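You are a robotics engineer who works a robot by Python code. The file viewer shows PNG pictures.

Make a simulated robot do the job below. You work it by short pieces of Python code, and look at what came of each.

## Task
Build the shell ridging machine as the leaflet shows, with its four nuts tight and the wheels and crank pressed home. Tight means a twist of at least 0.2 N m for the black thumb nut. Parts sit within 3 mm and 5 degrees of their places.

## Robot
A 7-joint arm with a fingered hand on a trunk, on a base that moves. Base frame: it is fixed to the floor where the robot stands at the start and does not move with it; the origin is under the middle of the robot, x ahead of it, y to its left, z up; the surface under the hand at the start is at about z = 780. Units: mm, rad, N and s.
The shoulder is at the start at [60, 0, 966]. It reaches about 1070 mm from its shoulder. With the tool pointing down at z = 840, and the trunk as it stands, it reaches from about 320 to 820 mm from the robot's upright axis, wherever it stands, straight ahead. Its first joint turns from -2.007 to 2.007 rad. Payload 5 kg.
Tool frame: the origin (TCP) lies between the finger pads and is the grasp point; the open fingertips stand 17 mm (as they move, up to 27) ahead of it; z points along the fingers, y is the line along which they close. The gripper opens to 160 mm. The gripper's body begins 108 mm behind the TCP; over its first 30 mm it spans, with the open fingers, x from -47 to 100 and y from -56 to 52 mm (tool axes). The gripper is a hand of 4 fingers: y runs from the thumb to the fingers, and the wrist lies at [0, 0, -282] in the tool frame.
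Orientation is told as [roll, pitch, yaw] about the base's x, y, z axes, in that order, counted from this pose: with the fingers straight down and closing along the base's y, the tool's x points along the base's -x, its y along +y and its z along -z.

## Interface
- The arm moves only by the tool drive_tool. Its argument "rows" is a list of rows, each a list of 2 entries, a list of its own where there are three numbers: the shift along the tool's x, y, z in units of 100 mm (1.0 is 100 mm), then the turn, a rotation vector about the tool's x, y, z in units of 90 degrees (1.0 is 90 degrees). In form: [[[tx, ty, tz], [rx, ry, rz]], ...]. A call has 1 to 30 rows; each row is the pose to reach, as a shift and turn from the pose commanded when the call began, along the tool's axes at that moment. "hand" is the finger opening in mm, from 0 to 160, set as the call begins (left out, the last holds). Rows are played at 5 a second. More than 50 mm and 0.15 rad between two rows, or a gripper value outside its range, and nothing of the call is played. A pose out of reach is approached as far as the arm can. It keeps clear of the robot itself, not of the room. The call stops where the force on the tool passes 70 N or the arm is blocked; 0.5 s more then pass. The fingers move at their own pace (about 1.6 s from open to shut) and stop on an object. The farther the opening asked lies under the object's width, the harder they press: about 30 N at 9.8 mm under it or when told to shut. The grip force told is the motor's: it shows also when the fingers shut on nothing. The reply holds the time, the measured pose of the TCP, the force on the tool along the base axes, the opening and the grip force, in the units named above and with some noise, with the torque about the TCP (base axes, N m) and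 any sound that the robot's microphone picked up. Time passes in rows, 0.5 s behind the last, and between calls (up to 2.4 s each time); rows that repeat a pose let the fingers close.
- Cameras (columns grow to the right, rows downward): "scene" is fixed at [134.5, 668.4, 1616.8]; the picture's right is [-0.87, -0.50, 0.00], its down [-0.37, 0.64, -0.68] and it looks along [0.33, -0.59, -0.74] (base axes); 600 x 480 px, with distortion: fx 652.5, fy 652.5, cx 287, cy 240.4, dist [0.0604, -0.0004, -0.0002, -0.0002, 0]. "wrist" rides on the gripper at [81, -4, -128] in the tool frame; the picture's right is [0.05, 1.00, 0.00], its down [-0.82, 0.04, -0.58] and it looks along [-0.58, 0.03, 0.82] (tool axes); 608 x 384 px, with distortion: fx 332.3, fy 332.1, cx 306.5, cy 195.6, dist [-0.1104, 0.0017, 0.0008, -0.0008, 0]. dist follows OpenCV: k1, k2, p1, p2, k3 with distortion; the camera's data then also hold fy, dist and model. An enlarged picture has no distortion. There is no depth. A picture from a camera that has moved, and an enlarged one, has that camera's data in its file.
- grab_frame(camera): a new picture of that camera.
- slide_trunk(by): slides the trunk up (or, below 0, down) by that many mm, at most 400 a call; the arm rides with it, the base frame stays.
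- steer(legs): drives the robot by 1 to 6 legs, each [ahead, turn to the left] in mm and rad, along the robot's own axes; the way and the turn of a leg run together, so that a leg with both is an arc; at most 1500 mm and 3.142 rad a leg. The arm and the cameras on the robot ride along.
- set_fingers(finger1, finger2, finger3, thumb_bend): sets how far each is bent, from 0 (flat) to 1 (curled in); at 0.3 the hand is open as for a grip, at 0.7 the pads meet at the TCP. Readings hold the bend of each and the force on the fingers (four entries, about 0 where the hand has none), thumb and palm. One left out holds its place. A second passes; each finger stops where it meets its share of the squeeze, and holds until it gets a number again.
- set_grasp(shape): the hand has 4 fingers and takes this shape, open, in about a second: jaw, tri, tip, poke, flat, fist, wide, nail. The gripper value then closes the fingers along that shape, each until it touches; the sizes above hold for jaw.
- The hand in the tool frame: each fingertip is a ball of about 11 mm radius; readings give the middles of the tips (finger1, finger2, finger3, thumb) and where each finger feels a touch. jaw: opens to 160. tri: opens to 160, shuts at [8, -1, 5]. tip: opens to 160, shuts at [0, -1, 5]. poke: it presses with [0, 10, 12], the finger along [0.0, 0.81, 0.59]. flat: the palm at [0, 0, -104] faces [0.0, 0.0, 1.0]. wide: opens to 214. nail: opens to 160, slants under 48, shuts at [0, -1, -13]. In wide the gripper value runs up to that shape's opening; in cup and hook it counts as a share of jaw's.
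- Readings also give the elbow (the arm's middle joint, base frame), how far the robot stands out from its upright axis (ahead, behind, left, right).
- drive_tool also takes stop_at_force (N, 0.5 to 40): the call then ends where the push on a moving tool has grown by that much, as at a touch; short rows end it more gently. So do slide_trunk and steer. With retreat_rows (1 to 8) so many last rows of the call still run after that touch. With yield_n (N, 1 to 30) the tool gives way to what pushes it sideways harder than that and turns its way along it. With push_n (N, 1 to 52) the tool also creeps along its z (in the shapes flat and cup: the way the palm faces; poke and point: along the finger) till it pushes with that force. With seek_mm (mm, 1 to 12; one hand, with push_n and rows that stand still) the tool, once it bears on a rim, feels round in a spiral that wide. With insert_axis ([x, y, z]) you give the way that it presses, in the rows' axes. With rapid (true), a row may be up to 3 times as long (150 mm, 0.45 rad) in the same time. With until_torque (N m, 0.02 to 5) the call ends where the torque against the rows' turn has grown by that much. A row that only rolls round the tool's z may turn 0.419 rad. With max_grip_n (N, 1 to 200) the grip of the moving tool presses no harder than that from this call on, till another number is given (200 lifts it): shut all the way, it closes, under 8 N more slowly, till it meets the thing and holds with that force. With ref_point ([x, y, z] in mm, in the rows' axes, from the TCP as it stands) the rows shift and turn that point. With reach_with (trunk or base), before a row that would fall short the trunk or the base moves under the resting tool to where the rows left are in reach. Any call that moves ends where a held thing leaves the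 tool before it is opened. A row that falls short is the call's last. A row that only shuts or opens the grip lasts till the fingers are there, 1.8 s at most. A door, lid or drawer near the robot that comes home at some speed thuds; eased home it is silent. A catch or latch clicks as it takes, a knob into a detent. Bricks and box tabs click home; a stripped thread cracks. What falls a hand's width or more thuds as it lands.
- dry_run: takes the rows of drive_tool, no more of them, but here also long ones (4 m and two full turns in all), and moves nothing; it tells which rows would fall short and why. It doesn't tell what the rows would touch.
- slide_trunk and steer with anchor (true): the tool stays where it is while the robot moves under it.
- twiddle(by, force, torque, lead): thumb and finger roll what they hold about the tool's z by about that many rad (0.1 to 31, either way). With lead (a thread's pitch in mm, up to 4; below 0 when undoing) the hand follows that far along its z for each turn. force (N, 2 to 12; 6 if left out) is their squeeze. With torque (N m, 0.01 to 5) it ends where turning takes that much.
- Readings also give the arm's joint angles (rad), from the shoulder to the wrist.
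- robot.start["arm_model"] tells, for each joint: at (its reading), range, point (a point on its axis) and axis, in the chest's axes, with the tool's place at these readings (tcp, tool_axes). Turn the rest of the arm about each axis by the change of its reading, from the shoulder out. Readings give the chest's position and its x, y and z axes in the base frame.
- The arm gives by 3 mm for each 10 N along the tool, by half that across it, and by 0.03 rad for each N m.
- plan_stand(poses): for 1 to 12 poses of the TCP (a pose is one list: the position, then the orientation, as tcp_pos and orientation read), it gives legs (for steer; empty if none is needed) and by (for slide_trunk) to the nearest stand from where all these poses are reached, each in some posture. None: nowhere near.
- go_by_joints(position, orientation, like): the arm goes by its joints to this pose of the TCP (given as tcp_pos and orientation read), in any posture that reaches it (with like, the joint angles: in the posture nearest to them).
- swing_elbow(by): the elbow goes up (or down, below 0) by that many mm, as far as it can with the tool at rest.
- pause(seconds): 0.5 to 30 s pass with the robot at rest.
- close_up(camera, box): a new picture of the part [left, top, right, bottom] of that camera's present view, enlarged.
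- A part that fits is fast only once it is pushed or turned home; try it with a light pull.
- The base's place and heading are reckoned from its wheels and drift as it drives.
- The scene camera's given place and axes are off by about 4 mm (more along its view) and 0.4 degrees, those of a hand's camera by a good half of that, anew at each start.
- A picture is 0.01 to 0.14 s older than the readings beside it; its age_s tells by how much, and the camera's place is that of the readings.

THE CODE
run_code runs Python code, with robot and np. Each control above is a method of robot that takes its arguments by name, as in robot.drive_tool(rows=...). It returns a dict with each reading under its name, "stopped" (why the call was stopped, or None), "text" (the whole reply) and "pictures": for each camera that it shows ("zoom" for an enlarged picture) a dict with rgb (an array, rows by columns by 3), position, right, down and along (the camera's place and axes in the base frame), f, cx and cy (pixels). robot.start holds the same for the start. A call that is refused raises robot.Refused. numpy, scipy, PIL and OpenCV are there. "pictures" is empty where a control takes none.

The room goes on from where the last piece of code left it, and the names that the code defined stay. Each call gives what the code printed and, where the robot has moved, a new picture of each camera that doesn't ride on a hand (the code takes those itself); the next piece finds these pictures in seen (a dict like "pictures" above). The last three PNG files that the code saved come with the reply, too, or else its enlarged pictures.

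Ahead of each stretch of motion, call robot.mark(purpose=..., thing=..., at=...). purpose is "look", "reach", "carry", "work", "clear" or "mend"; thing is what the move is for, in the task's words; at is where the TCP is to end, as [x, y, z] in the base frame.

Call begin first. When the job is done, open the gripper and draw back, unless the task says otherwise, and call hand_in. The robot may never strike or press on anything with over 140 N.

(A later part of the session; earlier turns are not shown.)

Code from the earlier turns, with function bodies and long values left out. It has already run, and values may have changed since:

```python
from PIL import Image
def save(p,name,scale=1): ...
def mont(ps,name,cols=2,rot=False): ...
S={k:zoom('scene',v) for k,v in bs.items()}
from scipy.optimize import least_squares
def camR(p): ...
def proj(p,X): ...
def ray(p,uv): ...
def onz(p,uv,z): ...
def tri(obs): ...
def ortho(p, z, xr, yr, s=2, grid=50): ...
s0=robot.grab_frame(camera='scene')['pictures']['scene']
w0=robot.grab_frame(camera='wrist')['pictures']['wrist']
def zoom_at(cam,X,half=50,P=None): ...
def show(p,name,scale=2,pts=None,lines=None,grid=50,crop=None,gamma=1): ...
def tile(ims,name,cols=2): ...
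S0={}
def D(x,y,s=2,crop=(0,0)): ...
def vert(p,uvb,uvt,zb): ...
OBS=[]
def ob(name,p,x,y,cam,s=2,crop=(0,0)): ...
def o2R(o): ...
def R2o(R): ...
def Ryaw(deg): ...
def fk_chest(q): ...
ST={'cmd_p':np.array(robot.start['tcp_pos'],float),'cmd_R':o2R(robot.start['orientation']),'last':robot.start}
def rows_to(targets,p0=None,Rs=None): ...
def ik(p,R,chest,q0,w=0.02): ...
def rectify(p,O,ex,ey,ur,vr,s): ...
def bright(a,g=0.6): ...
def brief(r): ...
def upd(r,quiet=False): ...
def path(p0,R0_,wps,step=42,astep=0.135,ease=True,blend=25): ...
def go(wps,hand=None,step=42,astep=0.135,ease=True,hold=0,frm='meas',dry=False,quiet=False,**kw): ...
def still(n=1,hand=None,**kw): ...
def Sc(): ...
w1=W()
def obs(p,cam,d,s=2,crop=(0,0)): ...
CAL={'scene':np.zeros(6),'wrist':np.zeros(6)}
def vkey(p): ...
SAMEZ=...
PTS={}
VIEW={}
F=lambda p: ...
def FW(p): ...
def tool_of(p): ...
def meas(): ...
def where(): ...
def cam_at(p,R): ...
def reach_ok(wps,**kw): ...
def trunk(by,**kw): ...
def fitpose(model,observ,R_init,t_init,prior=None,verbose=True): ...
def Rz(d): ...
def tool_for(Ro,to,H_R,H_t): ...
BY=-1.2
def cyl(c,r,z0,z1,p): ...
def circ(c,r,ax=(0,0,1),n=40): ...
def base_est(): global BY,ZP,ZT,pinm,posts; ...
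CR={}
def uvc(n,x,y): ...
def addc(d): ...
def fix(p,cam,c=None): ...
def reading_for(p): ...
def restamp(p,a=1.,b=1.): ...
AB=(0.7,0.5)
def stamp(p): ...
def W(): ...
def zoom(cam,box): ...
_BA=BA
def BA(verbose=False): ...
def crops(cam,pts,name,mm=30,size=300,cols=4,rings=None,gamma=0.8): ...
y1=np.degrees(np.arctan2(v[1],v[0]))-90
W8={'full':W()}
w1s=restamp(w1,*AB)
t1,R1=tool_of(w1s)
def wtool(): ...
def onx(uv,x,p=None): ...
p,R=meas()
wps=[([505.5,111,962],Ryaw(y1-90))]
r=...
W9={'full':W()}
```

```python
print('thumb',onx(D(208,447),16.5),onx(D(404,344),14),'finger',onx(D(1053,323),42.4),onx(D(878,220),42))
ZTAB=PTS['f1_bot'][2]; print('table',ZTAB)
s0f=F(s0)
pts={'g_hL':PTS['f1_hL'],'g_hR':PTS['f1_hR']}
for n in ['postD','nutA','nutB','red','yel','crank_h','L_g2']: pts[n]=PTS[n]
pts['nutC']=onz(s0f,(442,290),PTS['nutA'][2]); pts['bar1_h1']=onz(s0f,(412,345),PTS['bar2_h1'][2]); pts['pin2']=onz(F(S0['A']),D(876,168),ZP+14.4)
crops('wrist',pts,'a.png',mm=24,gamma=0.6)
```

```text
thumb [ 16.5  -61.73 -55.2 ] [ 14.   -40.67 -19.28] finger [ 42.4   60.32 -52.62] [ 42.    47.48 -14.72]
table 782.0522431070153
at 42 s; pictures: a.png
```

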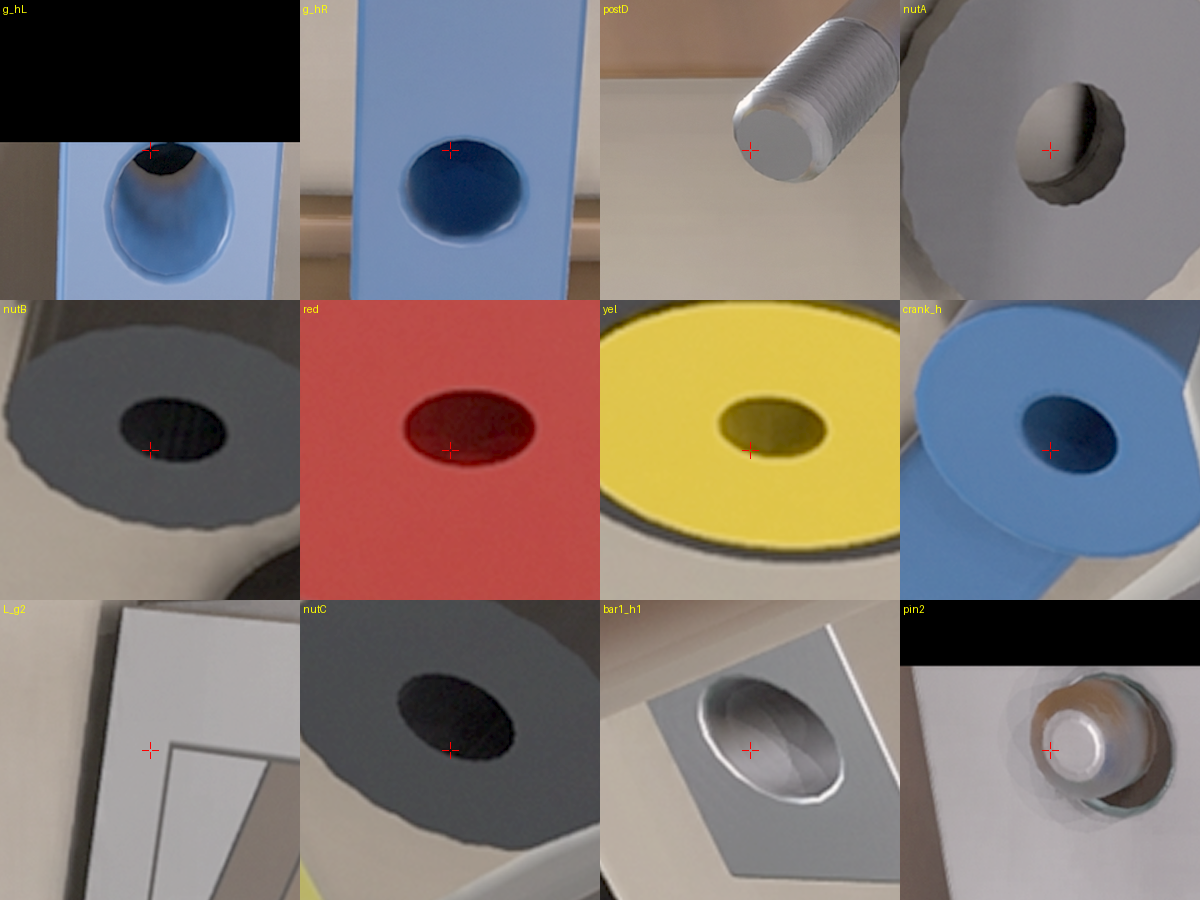

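```python
addc({'postD':(777,144),'nutA':(1071,144),'nutB':(174,429),'red':(470,427),'yel':(773,427),'crank_h':(1069,434),'L_g2':(171,743),'nutC':(456,717),'bar1_h1':(771,740),'pin2':(1074,745)})
obs(S['crank'],'scene',{'nutC':(996.5-600,765.5-479)},s=1); obs(S['bar'],'scene',{'bar1_h1':(927.5-600,676.5-479)},s=1)
SAMEZ[3]=['nutA','nutB','nutC']; SAMEZ.append(['bar1_h1','bar2_h1'])
def BA(verbose=False): _BA(verbose,sv=(0.6,0.0008),sf=1e-5)
BA(True); base_est()
zf=PTS['f1_hL'][2]
gL=onz(FW(CR['g_hL'][0]),uvc('g_hL',170,209),zf); gR=onz(FW(CR['g_hR'][0]),uvc('g_hR',465,190),zf); print(gL,gR,np.linalg.norm(gL-gR))
def true_tool(p):
    """tool pose that belongs to a picture, with that view's own fitted correction"""
    q=fix(p,'wrist',VIEW.get(vkey(p),np.zeros(6))); return tool_of(q)
print(true_tool(CR['g_hL'][0])[0],meas()[0],PTS['postD'])
```

```text
scene [0.52 1.14 6.44] [-0.27 -0.07 -0.32] sd [1.22 1.91 2.41] 
wrist [ 0.21  0.63 -1.04] [-0.23 -0.   -0.26] sd [0.43 1.57 2.25] [0.04 0.06 0.08] 
focal% [-0. -0.] [0. 0.] rms 0.175 cost 41.8
[ 280.8 -136.3 1041.5] [ 0.28 -0.01 -0.18] [ 0.   -0.01 -0.  ]
[ 293.6   22.  1102. ] [-0.26 -0.54  0.08] [-0.   -0.02  0.06]
[300.4 200.1 991.9] [-0.09  0.09  0.71] [-0.05 -0.    0.04]
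[ 303.1  200.4 1102.8] [ 0.08 -0.39 -0.14] [-0.01  0.02 -0.07]
[ 362.9  -29.1 1179.9] [0.22 0.17 0.33] [-0.04 -0.02 -0.  ]
[ 422.4  123.9 1003.5] [0.33 0.16 0.48] [ 0.05 -0.   -0.05]
[ 465.    12.3 1215.4] [-0.09  0.   -0.57] [ 0.01  0.02 -0.01]
[ 509.3  191.4 1089.6] [-0.48  0.54 -0.75] [0.03 0.01 0.01]
bad [('f1_bot', 'wrist', 0.78), ('f1_b1', 'wrist', 0.64), ('f1_bot', 'wrist', 0.58), ('hop_c1', 'wrist', 0.43), ('hop_t2', 'wrist', 0.41)]
{'A': array([441.8 , 263.08]), 'B': array([325.97, 265.48]), 'C': array([323.41, 137.65]), 'D': array([439.14, 135.28])} 938.9001460011582 806.388621698713 [448.41 199.09 806.39] -1.1766252360625877 115.80620520283782 127.83808846050383
[510.65 174.21 880.51] [501.77  58.7  880.51] 115.853456793198
[506.35 109.83 962.26] [506.85 109.89 961.29] [439.18 135.29 938.85]
at 42 s; pictures: none, as the robot has not moved
```

```python
c=(gL+gR)/2; u=(gL-gR)/np.linalg.norm(gL-gR); y1=np.degrees(np.arctan2(u[1],u[0]))-180
g=c-11*u; g[2]=853.5
g=g+np.array([-u[1],u[0],0])*(-1.0)   # the jaw's middle lies 1 mm to the thumb's side
print(g,y1)
r=go([(np.r_[g[:2],915],Ryaw(y1))],step=25,quiet=True); where()
r=go([(np.r_[g[:2],903],Ryaw(y1),5),(g,Ryaw(y1),5)],ease=False,stop_at_force=6); where()
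if not r['stopped']:
    r=still(5,hand=5,max_grip_n=36); print(r['fingertips']); where()
W10={'full':W()}; show(W10['full'],'a.png',grid=0)
```

```text
[506.37 105.41 853.5 ] -94.39374723905847
at [506.08 104.31 918.7 ] [ -0.01   0.17 -94.06]
t=46.7 p=[507.9, 106.0, 851.0] o=[ -0.11   0.23 -94.6 ] F=[0.1, 0.4, -0.3] T=[0.0, 0.0, -0.05] w=38.0 gf=0.0 ff=[0.0, 0.0, 0.0, 0.1, 0.0, 0.0] q=[0.009, 0.335, 0.276, 2.061, -0.361, 0.888, 0.194]
  joints allow a turn about the tool's z of: [4.887, -3.665]
at [507.82 105.79 851.04] [ -0.17   0.21 -94.63]
t=48.3 p=[507.7, 106.3, 850.2] o=[ -0.23   0.29 -94.6 ] F=[0.6, 0.4, 0.8] T=[0.01, -0.04, 0.02] w=14.0 gf=27.2 ff=[8.2, 9.1, 9.0, 0.1, 26.4, 0.0] q=[0.007, 0.335, 0.276, 2.061, -0.361, 0.885, 0.195]
  mean force: [-0.28, 0.01, 0.08] | touch: [[29.7, 8.2, 5.2], [-0.2, 8.4, 5.7], [-29.8, 7.8, 6.1], [-0.8, -10.1, 3.6]] | joints allow a turn about the tool's z of: [4.887, -3.665]
[[30.0, 16.1, 6.0], [-0.4, 15.3, 5.6], [-30.0, 16.3, 6.3], [-0.6, -19.6, 2.1]]
at [507.8  106.1  850.05] [ -0.13   0.18 -94.55]
at 48 s; pictures: scene, a.png
```

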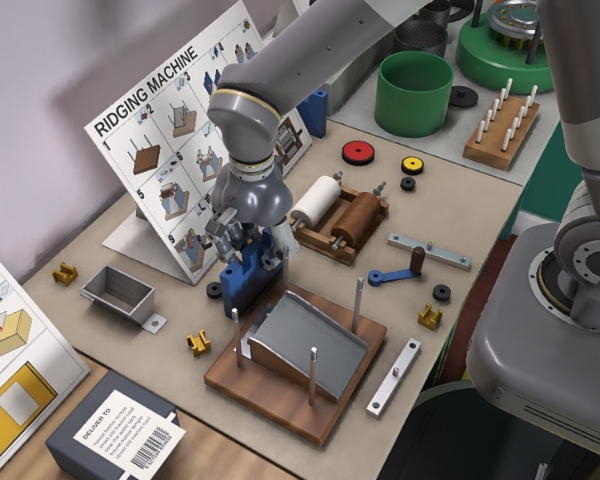

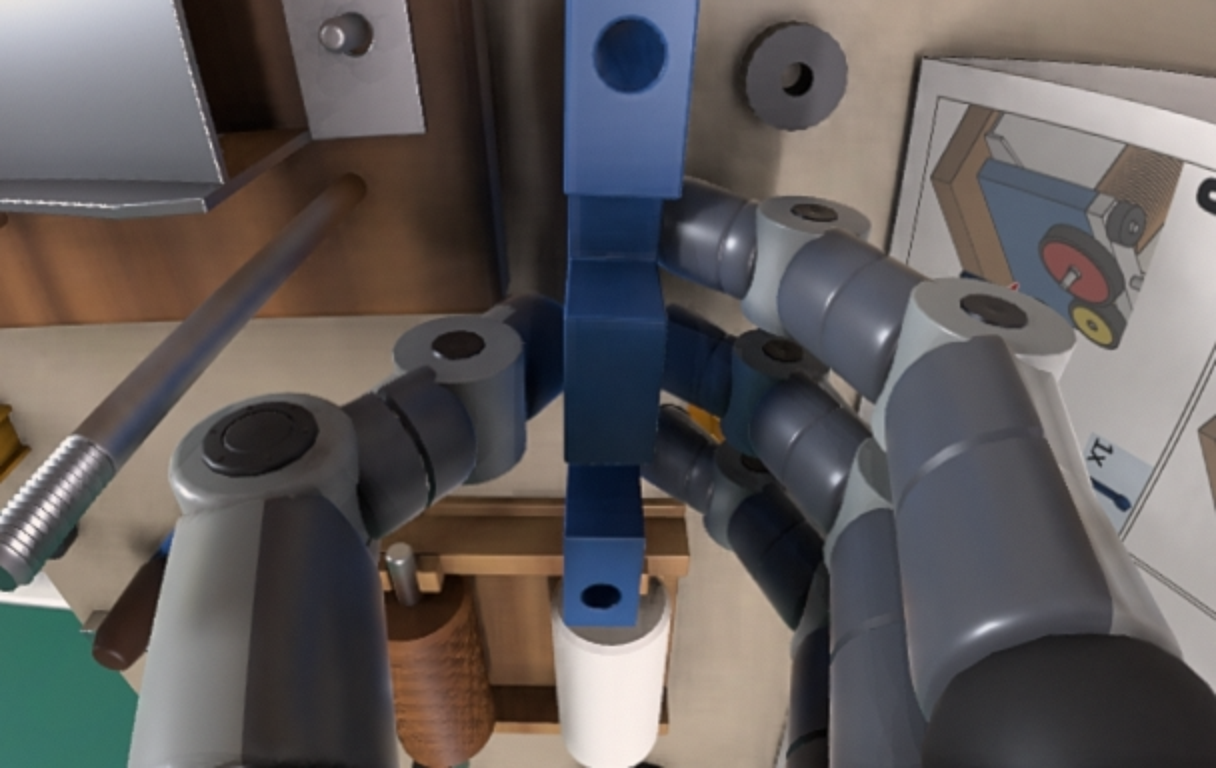

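```python
_go=go
def go(wps,frm='cmd',rebase=None,**kw):
    r=_go(wps,frm=frm,**kw)
    if not kw.get('dry') and (rebase or (rebase is None and kw.get('hold',0)>=3 and not r['stopped'])): rebase_()
    return r
def rebase_():
    ST['cmd_p'],ST['cmd_R']=meas()
rebase_()
c0=(PTS['f1_hL']+PTS['f1_hR'])/2; u0=PTS['f1_hL']-PTS['f1_hR'];u0[2]=0;u0/=np.linalg.norm(u0); Rf=np.array([u0,np.cross([0,0,1],u0),[0,0,1]])
for n in ['f1_hL','f1_c1','f1_c2','f1_c3','f1_c4']+['f1_s%d'%i for i in range(1,9)]+['f1_b1','f1_b2','f1_bot']: print(n,Rf@(PTS[n]-c0),end='; ')
Z10=zoom('wrist',[230,0,400,107]); Z10b=zoom('wrist',[230,220,400,327]); T10=meas()
robot.mark(purpose='carry',thing='first side frame',at=[394,264.3,875])
p,R=meas()
wps=[(p+[0,0,15],R,12),(p+[0,0,100],R),(p+[-5,10,172],Ryaw(-85)),([394.5,264,1026],Ryaw(BY))]
if reach_ok(wps): r=go(wps,hold=3); where(); print(r['fingertips'])
W11={'full':W()}; show(W11['full'],'a.png',grid=0)
```

```text
f1_hL [57.78  0.    0.07]; f1_c1 [69.64 -8.57  0.05]; f1_c2 [69.48  8.92 -0.06]; f1_c3 [-69.58  -8.64  -0.03]; f1_c4 [-69.61   8.83  -0.03]; f1_s1 [37.72 -8.53  0.12]; f1_s2 [37.69  8.84  0.02]; f1_s3 [16.13 -8.49  0.06]; f1_s4 [16.04  8.67 -0.14]; f1_s5 [-16.31  -8.54  -0.04]; f1_s6 [-16.17   8.73   0.19]; f1_s7 [-37.87  -8.57   0.09]; f1_s8 [-37.98   8.77  -0.06]; f1_b1 [ 16.6    8.64 -23.93]; f1_b2 [-37.58   8.73 -24.12]; f1_bot [-69.36   8.97 -99.13]; t=53.1 p=[394.4, 266.8, 1025.7] o=[-0.17 -0.11 -1.38] F=[0.1, 0.0, -5.2] T=[0.04, -0.06, 0.01] w=13.9 gf=26.9 ff=[7.8, 8.7, 8.3, 0.0, 24.5, 0.0] q=[-0.155, 0.024, 0.531, 1.946, -0.412, 1.388, -1.251]
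  mean force: [-0.19, -0.23, -5.68] | touch: [[29.6, 8.3, 6.0], [0.7, 8.2, 5.8], [-30.6, 7.5, 6.4], [0.0, -10.3, 4.4]] | joints allow a turn about the tool's z of: [4.189, -1.745]
at [ 394.26  266.6  1026.02] [-0.1  -0.12 -1.32]
[[30.0, 16.1, 6.0], [-0.4, 15.3, 5.6], [-30.0, 16.3, 6.3], [0.2, -17.8, 3.9]]
at 53 s; pictures: scene, a.png
```

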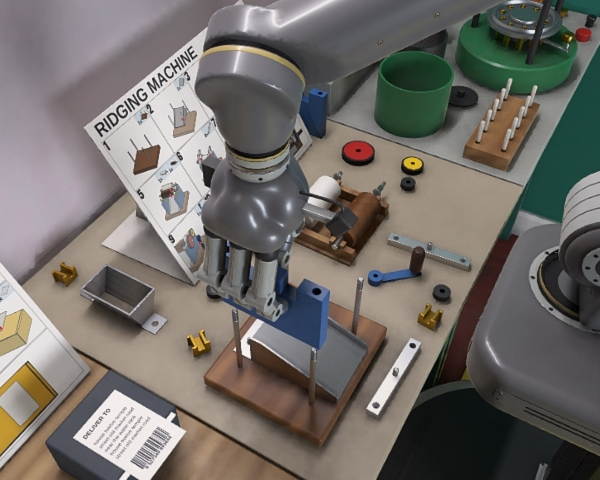

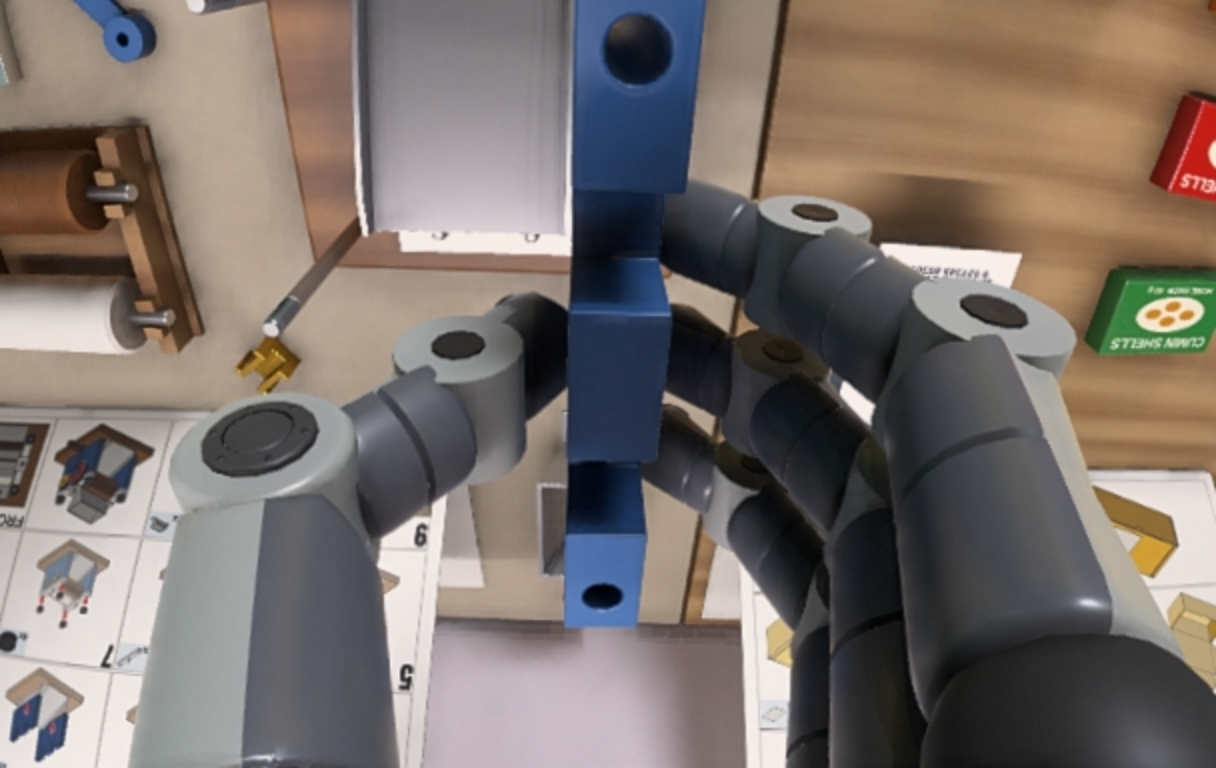

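```python
FH=98.7
FM={'hN':(-57.8,0,FH),'hF':(57.8,0,FH)}
for nm,a in [('e0',-69.6),('s1',-37.8),('s2',-16.2),('s3',16.2),('s4',37.8),('e1',69.6)]:
    for sd,b_ in [('L',8.72),('R',-8.72)]:
        FM[nm+sd]=(a,b_,FH); FM[nm+sd+'b']=(a,b_,0 if nm[0]=='e' else FH-24.05)
pt,Rt=meas()
Rg=Rz(-1.3); tg=pt+Rg@[-10.5,-1,-(850.05-781.8)]
Wd=lambda M,R,t,ns:{n:R@np.array(M[n])+t for n in ns}
pts=Wd(FM,Rg,tg,['hN','hF','s1L','s1R','s2L','s2R','e1L','e1R'])
for n in ['postD','postC','crank_h']: pts[n]=PTS[n]
crops('wrist',pts,'a.png',mm=20,gamma=0.55); CRw=dict(CR)
pts=Wd(FM,Rg,tg,['hN','e0L','e0R','e0Lb','e0Rb','s1L','e1Lb','s1R'])
for n in ['postA','postB','postC']: pts[n]=PTS[n]
crops('scene',pts,'b.png',mm=24,gamma=0.7); CRs=dict(CR)
```

```text
at 53 s; pictures: a.png, b.png
```

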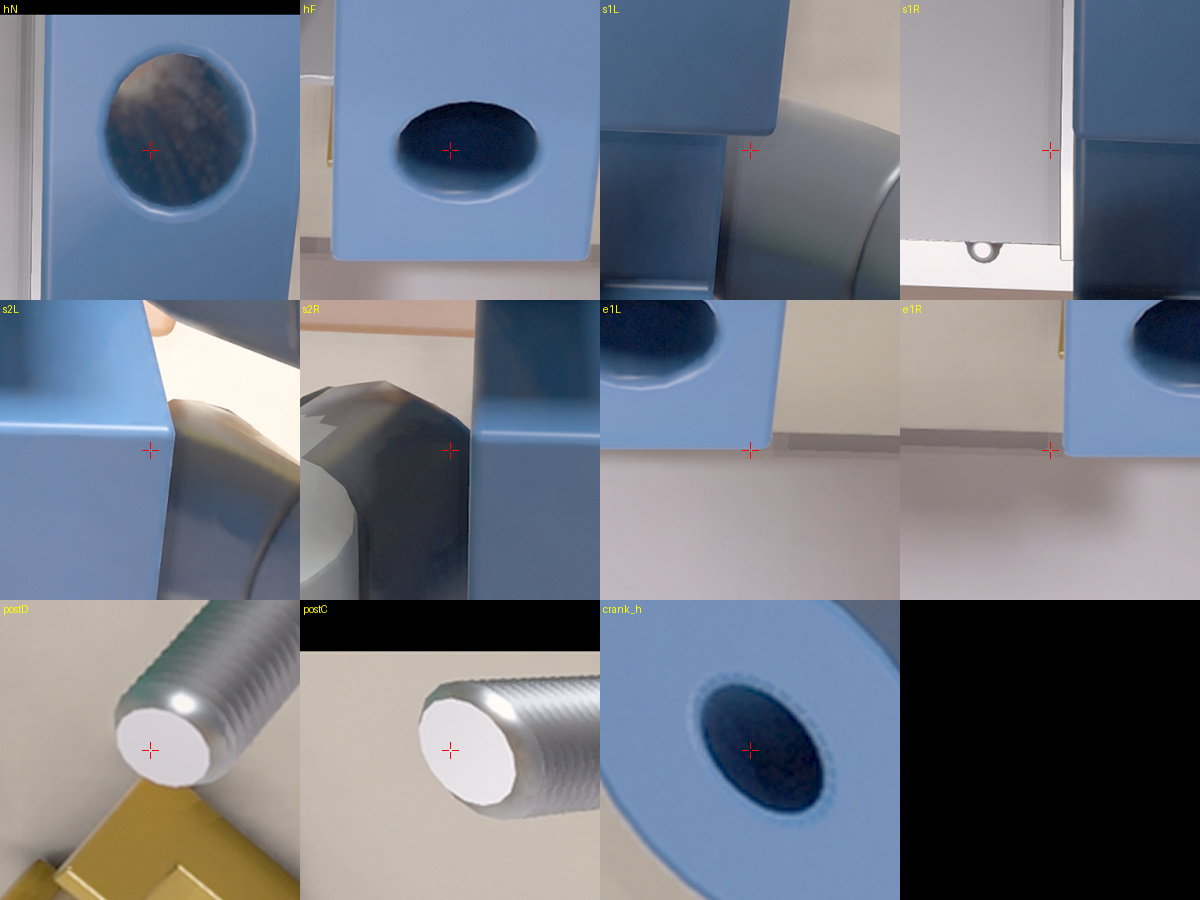

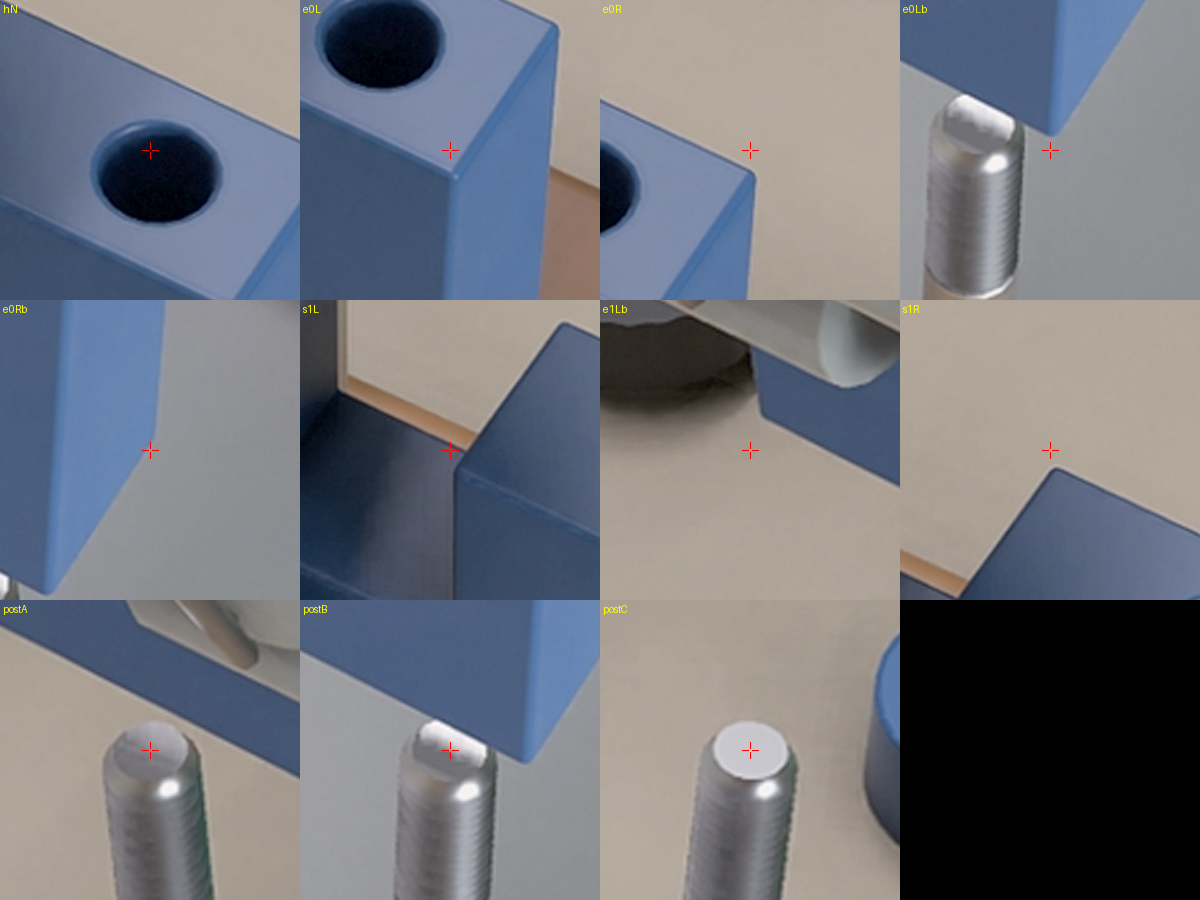

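```python
def uvx(C,n,x,y):
    z,cam,u,v,s,cx,cy=C[n]; return np.array((u+(x-cx)/s,v+(y-cy)/s))
def resect(C,d,sv=(0.8,0.0008),keep=True):
    L=[(C[n][0],PTS[n],uvx(C,n,*xy)) for n,xy in d.items()]
    def f(x):
        r=[]
        for p,X,uv in L:
            q=fix(p,'wrist',CAL['wrist']+x); r+=list((proj(q,X)[0]-uv)*np.linalg.norm(X-q['position'])/q['f']/0.2)
        return np.r_[r,x[:3]/sv[0],x[3:]/sv[1]]
    s=least_squares(f,np.zeros(6),x_scale=[1,1,1,.001,.001,.001]); VIEW[vkey(L[0][0])]=s.x
    print('view',s.x[:3],np.degrees(s.x[3:]),'res',np.round(s.fun[:-6]*0.2,2))
    if keep:
        for n,xy in d.items(): OBS.append((n,'wrist',C[n][0],uvx(C,n,*xy)))
def oo(C,d): return [((FW if C[n][1]=='wrist' else F)(C[n][0]),n,uvx(C,n,*xy)) for n,xy in d.items()]
resect(CRw,{'postD':(163,747),'postC':(467,752),'crank_h':(762,748)})
o_=oo(CRw,{'hN':(177,132),'hF':(467,151),'s1L':(776,134),'s1R':(1073,135),'s2L':(174,431),'s2R':(471,433),'e1L':(770,450),'e1R':(1064,457)})+oo(CRs,{'hN':(157,172),'e0L':(455,177),'e0R':(757,172),'e0Lb':(1053,138),'e0Rb':(156,437),'s1L':(455,468),'e1Lb':(761,414),'s1R':(1056,465)})
Rf_,tf_=fitpose(FM,o_,Rg,tg)
pt,Rt=true_tool(CRw['hN'][0]); H_R,H_t=Rt.T@Rf_,Rt.T@(tf_-pt); print(H_t)
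cL=np.r_[(PTS['postA']+PTS['postB'])[:2]/2,0]; v=PTS['postA']-PTS['postB']; yL=np.degrees(np.arctan2(v[1],v[0])); print(cL,yL,PTS['postA'],PTS['postB'])
pT,RT=tool_for(Rz(yL),cL+[0,0,ZT+4],H_R,H_t); print(pT,np.degrees(R2o(RT)),'now',pt,np.degrees(R2o(Rt)))
```

```text
view [-0.81  0.1  -0.53] [ 0.02 -0.04  0.01] res [ 0.03  0.03 -0.19 -0.09  0.13  0.07]
t [384.32 263.58 958.03] rpy [-1.71 -1.04 -1.6 ] res mm [ 0.01  0.    0.02 -0.09 -0.08 -0.2   0.21 -0.2  -0.03  0.09  0.19  0.11 -0.21  0.02  0.06 -0.06 -0.09 -0.09 -0.02 -0.17 -0.07 -0.05  0.02 -0.01 -0.14 -0.14
  0.07  0.08 -0.04  0.04  0.09  0.02]
[ 9.9  -2.42 68.49]
[383.88 264.17   0.  ] -1.0988200755963207 [441.8  263.06 938.82] [325.95 265.28 938.65]
[ 394.84  264.48 1011.27] [ 1.64  0.89 -0.76] now [ 394.11  265.88 1026.54] [-0.08 -0.14 -1.29]
at 53 s; pictures: none, as the robot has not moved
```

```python
def setcmd_true(p):
    ST['cmd_p'],ST['cmd_R']=true_tool(p)
setcmd_true(CRw['hN'][0])
r=go([(pT,RT)],step=6,hold=3,rebase=False); where()
def frame_check(cen,yaw,zb,wp,sp,static_w):
    global CRw,CRs
    Rg=Rz(yaw); tg=np.r_[cen[:2],zb]
    pts=Wd(FM,Rg,tg,wp)
    for n in static_w: pts[n]=PTS[n]
    crops('wrist',pts,'a.png',mm=20,gamma=0.55); CRw=dict(CR)
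    crops('scene',Wd(FM,Rg,tg,sp),'b.png',mm=24,gamma=0.7); CRs=dict(CR)
    return Rg,tg
Rg,tg=frame_check(cL,yL,ZT+4,['hN','hF','s2L','e1L','e1R'],['hN','e0Lb','e0Rb','e1Lb'],['postD','postC','crank_h'])
tile([Image.open('a.png'),Image.open('b.png')],'c.png',1); im=Image.open('c.png').crop((0,0,1200,900)); im.save('c.png')
import os; os.remove('a.png'); os.remove('b.png')
```

```text
t=54.6 p=[393.3, 262.9, 1011.5] o=[ 1.2   1.09 -0.8 ] F=[0.0, 0.1, -6.8] T=[-0.02, -0.07, 0.01] w=13.9 gf=26.9 ff=[7.9, 8.6, 8.3, 0.1, 24.7, 0.0] q=[-0.143, 0.038, 0.52, 1.976, -0.367, 1.339, -1.274]
  mean force: [-0.27, 0.17, -5.87] | touch: [[30.0, 8.4, 6.8], [0.0, 7.9, 5.9], [-29.7, 8.2, 5.6], [0.5, -10.1, 3.2]] | joints allow a turn about the tool's z of: [4.189, -1.745]
at [ 393.76  263.3  1011.31] [ 1.25  1.07 -0.83]
at 55 s; pictures: scene, c.png
```

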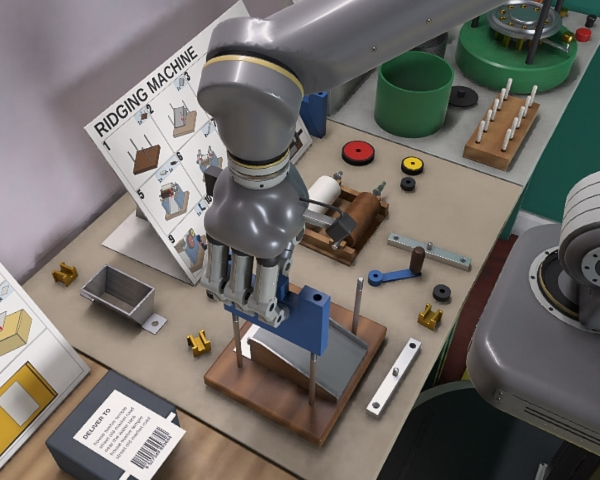

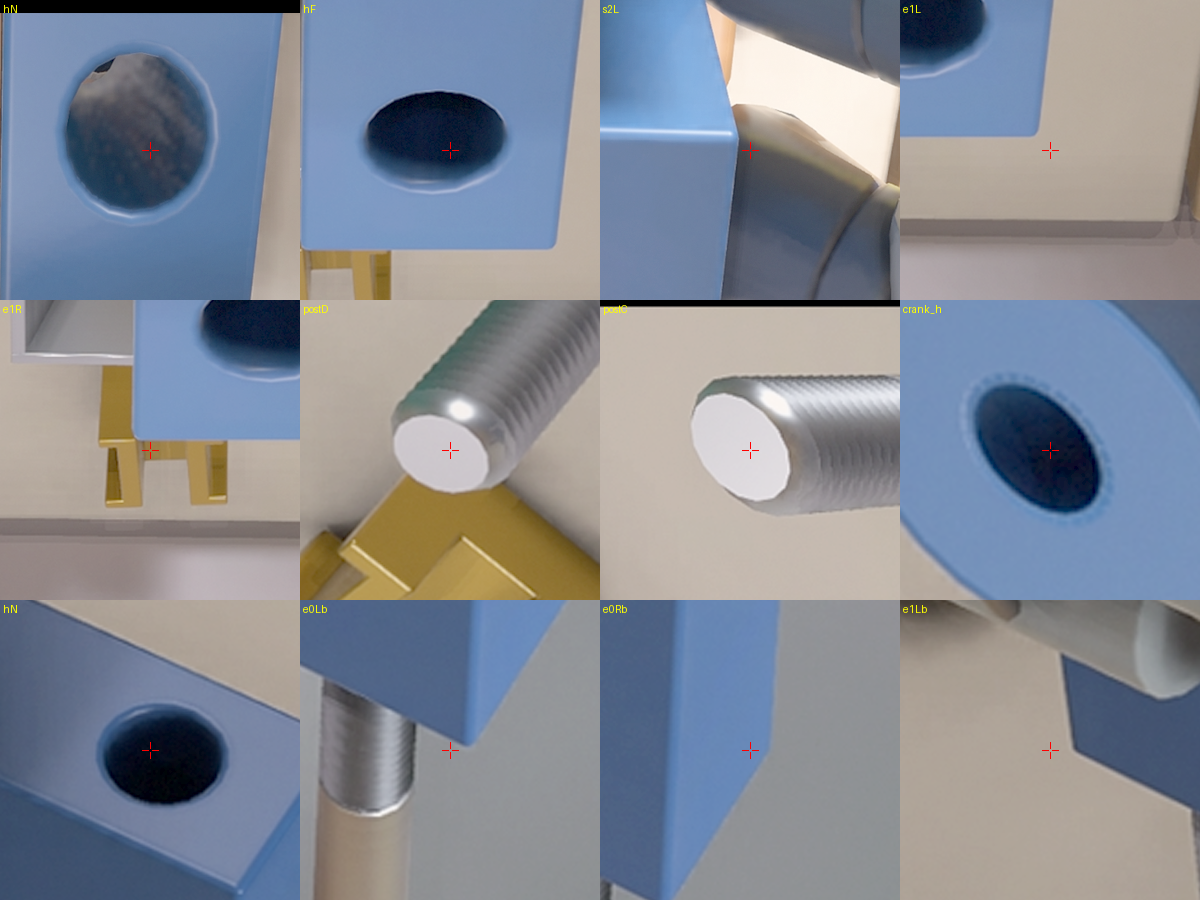

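```python
resect(CRw,{'postD':(441,453),'postC':(741,447),'crank_h':(1038,449)})
o_=oo(CRw,{'hN':(137,133),'hF':(435,141),'s2L':(738,134),'e1L':(1038,137),'e1R':(133,440)})+oo(CRs,{'hN':(163,154),'e0Lb':(470,148),'e0Rb':(770,152),'e1Lb':(1073,151)})
Rf_,tf_=fitpose(FM,o_,Rg,tg)
pt,Rt=true_tool(CRw['hN'][0]); H_R,H_t=Rt.T@Rf_,Rt.T@(tf_-pt); print(H_t)
pT,RT=tool_for(Rz(yL),cL+[0,0,ZT+4],H_R,H_t); print(pT,np.degrees(R2o(RT)),'now',pt,np.degrees(R2o(Rt)))
setcmd_true(CRw['hN'][0])
r=go([(pT+[0,0,-1],RT,1),(pT+[0,0,-24],RT,3)],ease=False,stop_at_force=5); where()
```

```text
view [ 0.2  -0.14  0.5 ] [-0.01 -0.01 -0.01] res [ 0.04 -0.04 -0.06  0.07  0.03 -0.04]
t [382.62 263.09 942.47] rpy [-0.25  0.16 -1.19] res mm [ 0.15 -0.13  0.03 -0.21  0.02  0.11 -0.18  0.05  0.11 -0.11  0.07 -0.17 -0.07  0.11 -0.04 -0.24 -0.1  -0.03]
[ 9.99 -2.13 68.5 ]
[ 394.96  264.35 1011.27] [ 1.51  0.91 -0.73] now [ 393.9   263.55 1010.81] [ 1.26  1.08 -0.82]
t=56.9 p=[394.6, 263.3, 985.9] o=[ 2.01  0.97 -0.8 ] F=[-0.8, 1.2, -5.2] T=[0.05, 0.01, 0.01] w=13.9 gf=27.1 ff=[8.1, 8.8, 8.2, 0.1, 24.3, 0.1] q=[-0.143, 0.058, 0.517, 2.019, -0.337, 1.25, -1.248]
  touch: [[30.6, 8.5, 6.4], [-0.1, 7.8, 5.8], [-29.9, 8.2, 6.0], [0.1, -9.7, 4.4]] | joints allow a turn about the tool's z of: [4.189, -1.745]
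at [394.62 263.31 986.08] [ 2.05  0.96 -0.79]
at 57 s; pictures: scene
```

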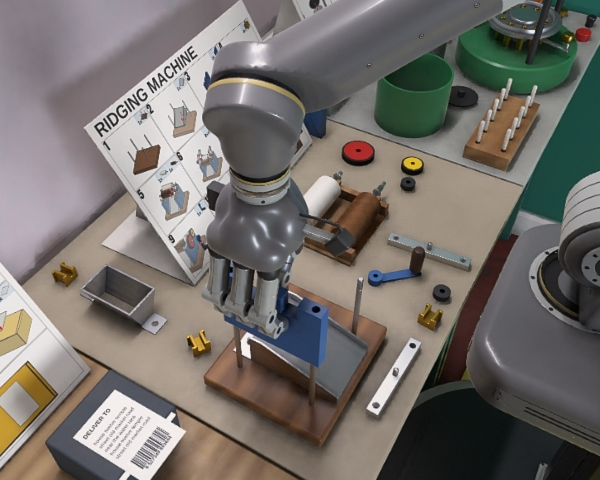

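```python
pS=np.r_[pT[:2],ZP+68.5]
r=go([(pS+[0,0,-3],RT,5)],ease=False,stop_at_force=9); where(); print(pS)
S0['p10']=zoom('scene',[200,280,380,424]); show(S0['p10'],'b.png')
```

```text
t=62.4 p=[394.5, 264.7, 877.2] o=[ 1.83  1.09 -0.46] F=[-1.4, 1.0, -4.6] T=[0.0, 0.0, -0.1] w=13.4 gf=26.8 ff=[9.0, 8.7, 7.4, 0.0, 24.1, 0.0] q=[-0.141, 0.241, 0.553, 2.149, -0.37, 0.913, -1.03]
  STOPPED: stopped in row 24: the force on the tool changed by as much as was asked; the commanded pose now lies on the row's line, as far along as the tool got
  touch: [[29.9, 8.4, 4.5], [0.5, 7.1, 6.8], [-29.4, 7.9, 5.9], [-0.3, -10.1, 4.2]] | joints allow a turn about the tool's z of: [4.189, -2.443] | stopped in row 24: the force on the tool changed by as much as was asked; the commanded pose now lies on the row's line, as far along as the tool got
at [394.88 264.79 877.13] [ 1.86  0.99 -0.46]
[394.96 264.35 874.89]
at 62 s; pictures: scene, b.png
```

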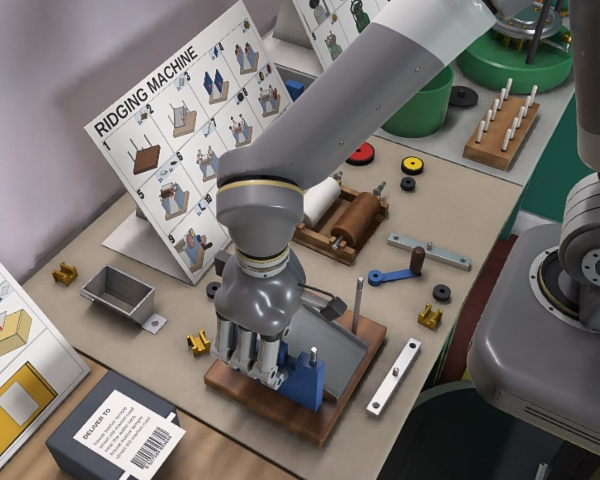

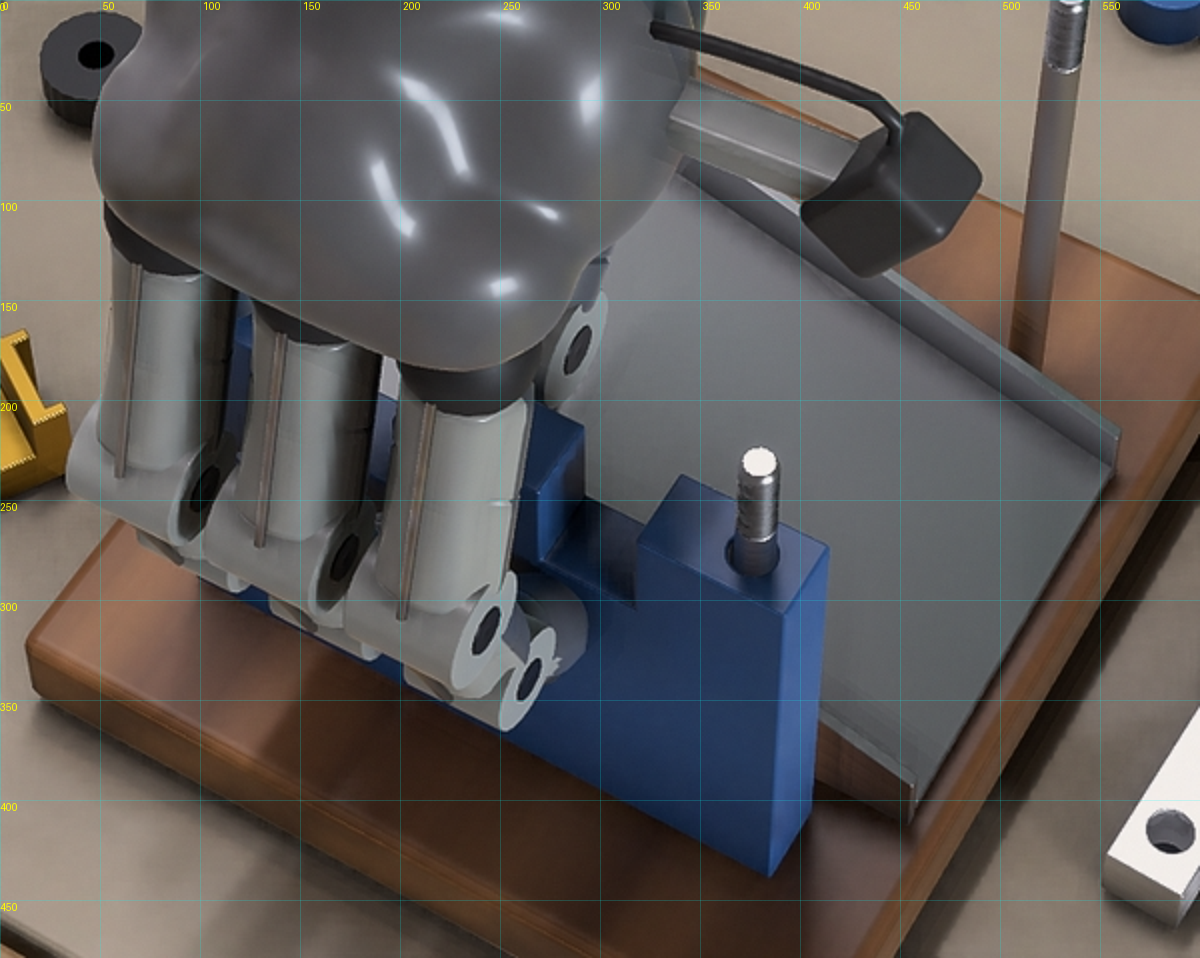

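```python
LB0,LB1=PTS['L_BL'],PTS['L_BR']; Lex=(LB1-LB0)/np.linalg.norm(LB1-LB0); Lwid=np.linalg.norm(LB1-LB0)
TL=tri([(F(s0),(83.5,127.5)),(FW(restamp(w0,*AB)),(447,338))])[0]; Ley=TL-LB0; Ley-=Lex*(Ley@Lex); Lhei=np.linalg.norm(Ley); Ley/=Lhei; Ln=np.cross(Lex,Ley); print(LB0,LB1,TL,Ley,Ln,Lhei)
print('f2',PTS['f2_h'],PTS['f2_c1'],PTS['f2_c2'],PTS['f2_s6'])
def hid(c,X):
    t=(LB0-c)@Ln/((X-c)@Ln); P=c+t*(X-c)-LB0
    return 0<t<1 and 0<P@Lex<Lwid and 0<P@Ley<Lhei
tg_=np.array([[760,-270,795],[760,-310,795],[815,-270,795],[815,-315,795],[815,-200,795],[815,-100,795]])
for p_,y_ in [([590,-320,1040],-100),([600,-320,1040],-70),([580,-300,1030],-45),([600,-300,1040],-130),([560,-290,1020],-20)]:
    c=cam_at(p_,Ryaw(y_)); print(p_,y_,np.round(proj(c,tg_)*2).astype(int).tolist(),[hid(c['position'],X) for X in tg_])
robot.mark(purpose='clear',thing='first side frame',at=[395,264,965])
still(3,hand=36)
```

```text
[595.86 161.08 786.02] [ 600.72 -258.46  785.53] [ 747.05  162.39 1044.87] [0.5  0.   0.86] [-0.86 -0.01  0.5 ] 299.77025397236935
f2 [ 602.89 -287.93  880.43] [ 591.45 -278.6   880.49] [ 590.82 -295.79  880.5 ] [ 676.55 -299.47  880.46]
[590, -320, 1040] -100 [[932, -14], [926, 65], [1031, -17], [1021, 69], [1039, -158], [993, -288]] [np.True_, np.False_, np.True_, np.False_, np.True_, np.True_]
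[600, -320, 1040] -70 [[908, 152], [869, 213], [981, 192], [936, 255], [1054, 84], [1150, -75]] [np.False_, np.False_, np.False_, np.False_, np.True_, np.True_]
[580, -300, 1030] -45 [[842, 311], [789, 347], [884, 365], [827, 402], [978, 304], [1119, 209]] [np.False_, np.False_, np.False_, np.False_, np.True_, np.True_]
[600, -300, 1040] -130 [[844, -131], [884, -57], [939, -192], [981, -109], [857, -314], [710, -357]] [np.True_, np.False_, np.True_, np.False_, np.True_, np.True_]
[560, -290, 1020] -20 [[730, 412], [672, 426], [745, 471], [684, 484], [842, 448], [983, 414]] [np.False_, np.False_, np.False_, np.False_, np.True_, np.True_]
t=63.9 p=[395.0, 264.4, 876.9] o=[ 1.83  0.97 -0.34] F=[0.4, -0.9, 0.1] T=[-0.05, 0.03, 0.02] w=34.9 gf=0.1 ff=[0.0, 0.0, 0.1, 0.1, 0.0, 0.0] q=[-0.141, 0.243, 0.553, 2.147, -0.37, 0.913, -1.031]
  mean force: [-0.85, 0.19, -0.59] | joints allow a turn about the tool's z of: [4.189, -2.443]
at 64 s; pictures: scene
```

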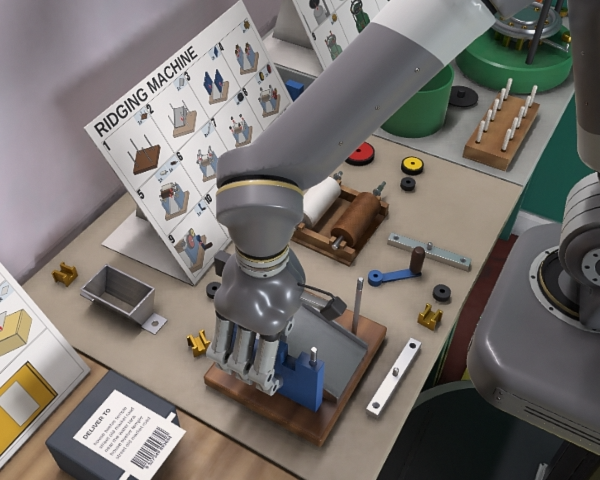

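```python
rebase_(); p,R=meas()
wps=[(p+[0,0,12],R,12),([395,264,970],Ryaw(-2))]
go(wps,quiet=True)
robot.mark(purpose='reach',thing='second side frame',at=[628,-290,853])
wps=[([450,100,1000],Ryaw(-28)),([600,-330,1035],Ryaw(-85))]
if reach_ok(wps): r=go(wps,hold=2,hand=32); where()
W12={'full':W()}; show(W12['full'],'a.png',grid=0)
```

```text
t=69.7 p=[599.8, -330.7, 1036.9] o=[ -0.11  -0.29 -85.03] F=[-0.5, -0.4, -0.5] T=[-0.01, 0.01, -0.01] w=33.0 gf=0.0 ff=[0.1, 0.0, 0.0, 0.0, 0.1, 0.0] q=[0.492, 0.546, -0.086, 1.201, -0.464, 1.667, -1.162]
  mean force: [0.17, -0.07, -0.01] | joints allow a turn about the tool's z of: [5.585, -1.92]
at [ 599.27 -330.63 1036.71] [ -0.06  -0.31 -84.91]
at 70 s; pictures: scene, a.png
```

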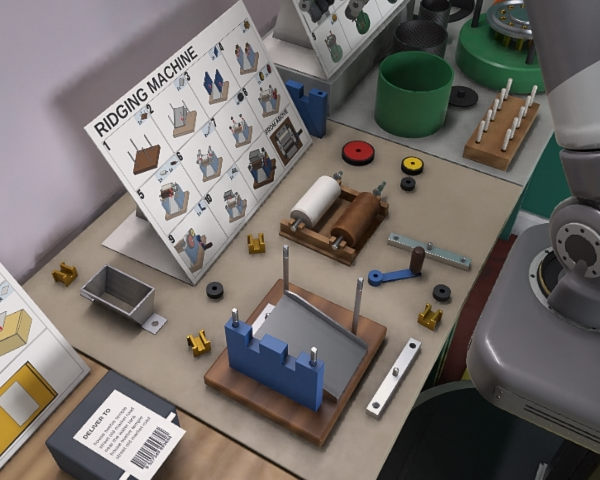

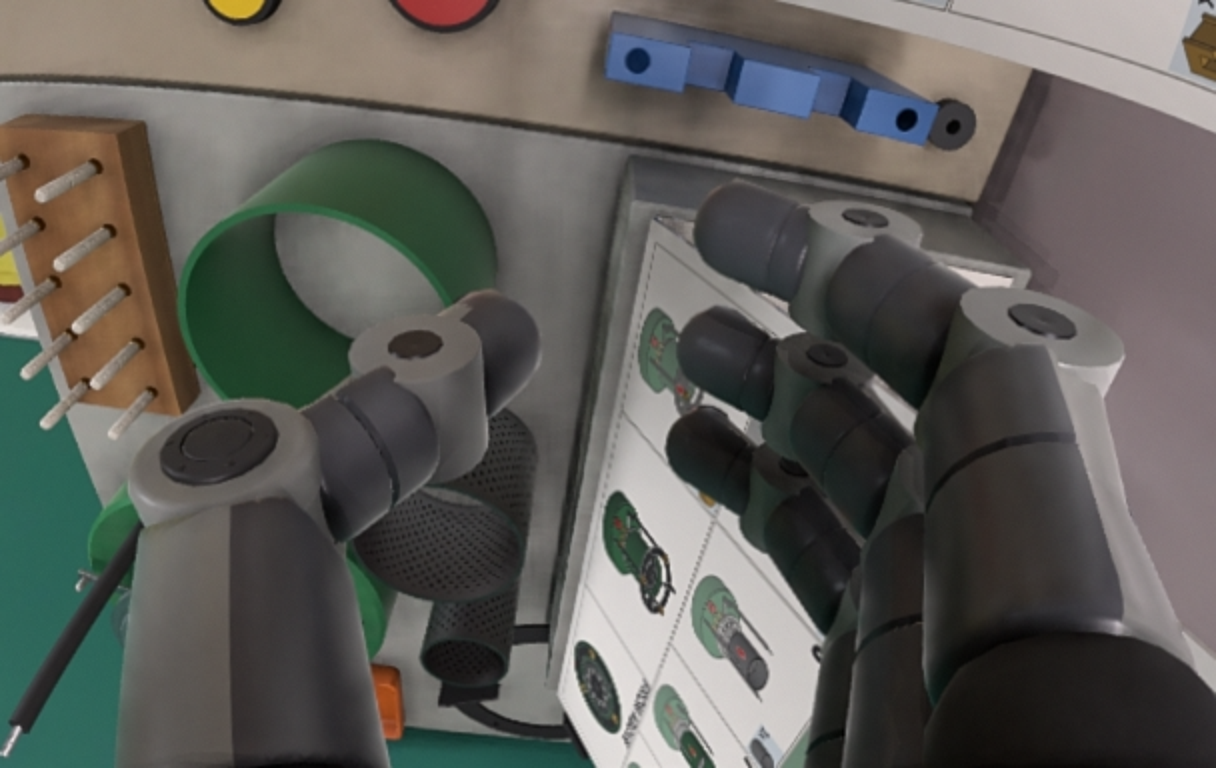

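```python
W12['a']=zoom('wrist',[290,0,540,158]); W12['b']=zoom('wrist',[380,0,608,144])
S0['nb']=zoom('scene',[255,0,400,116])
show(W12['a'],'a.png',gamma=0.7);show(W12['b'],'b.png',gamma=0.6);show(S0['nb'],'c.png',gamma=0.8)
```

```text
at 70 s; pictures: a.png, b.png, c.png
```

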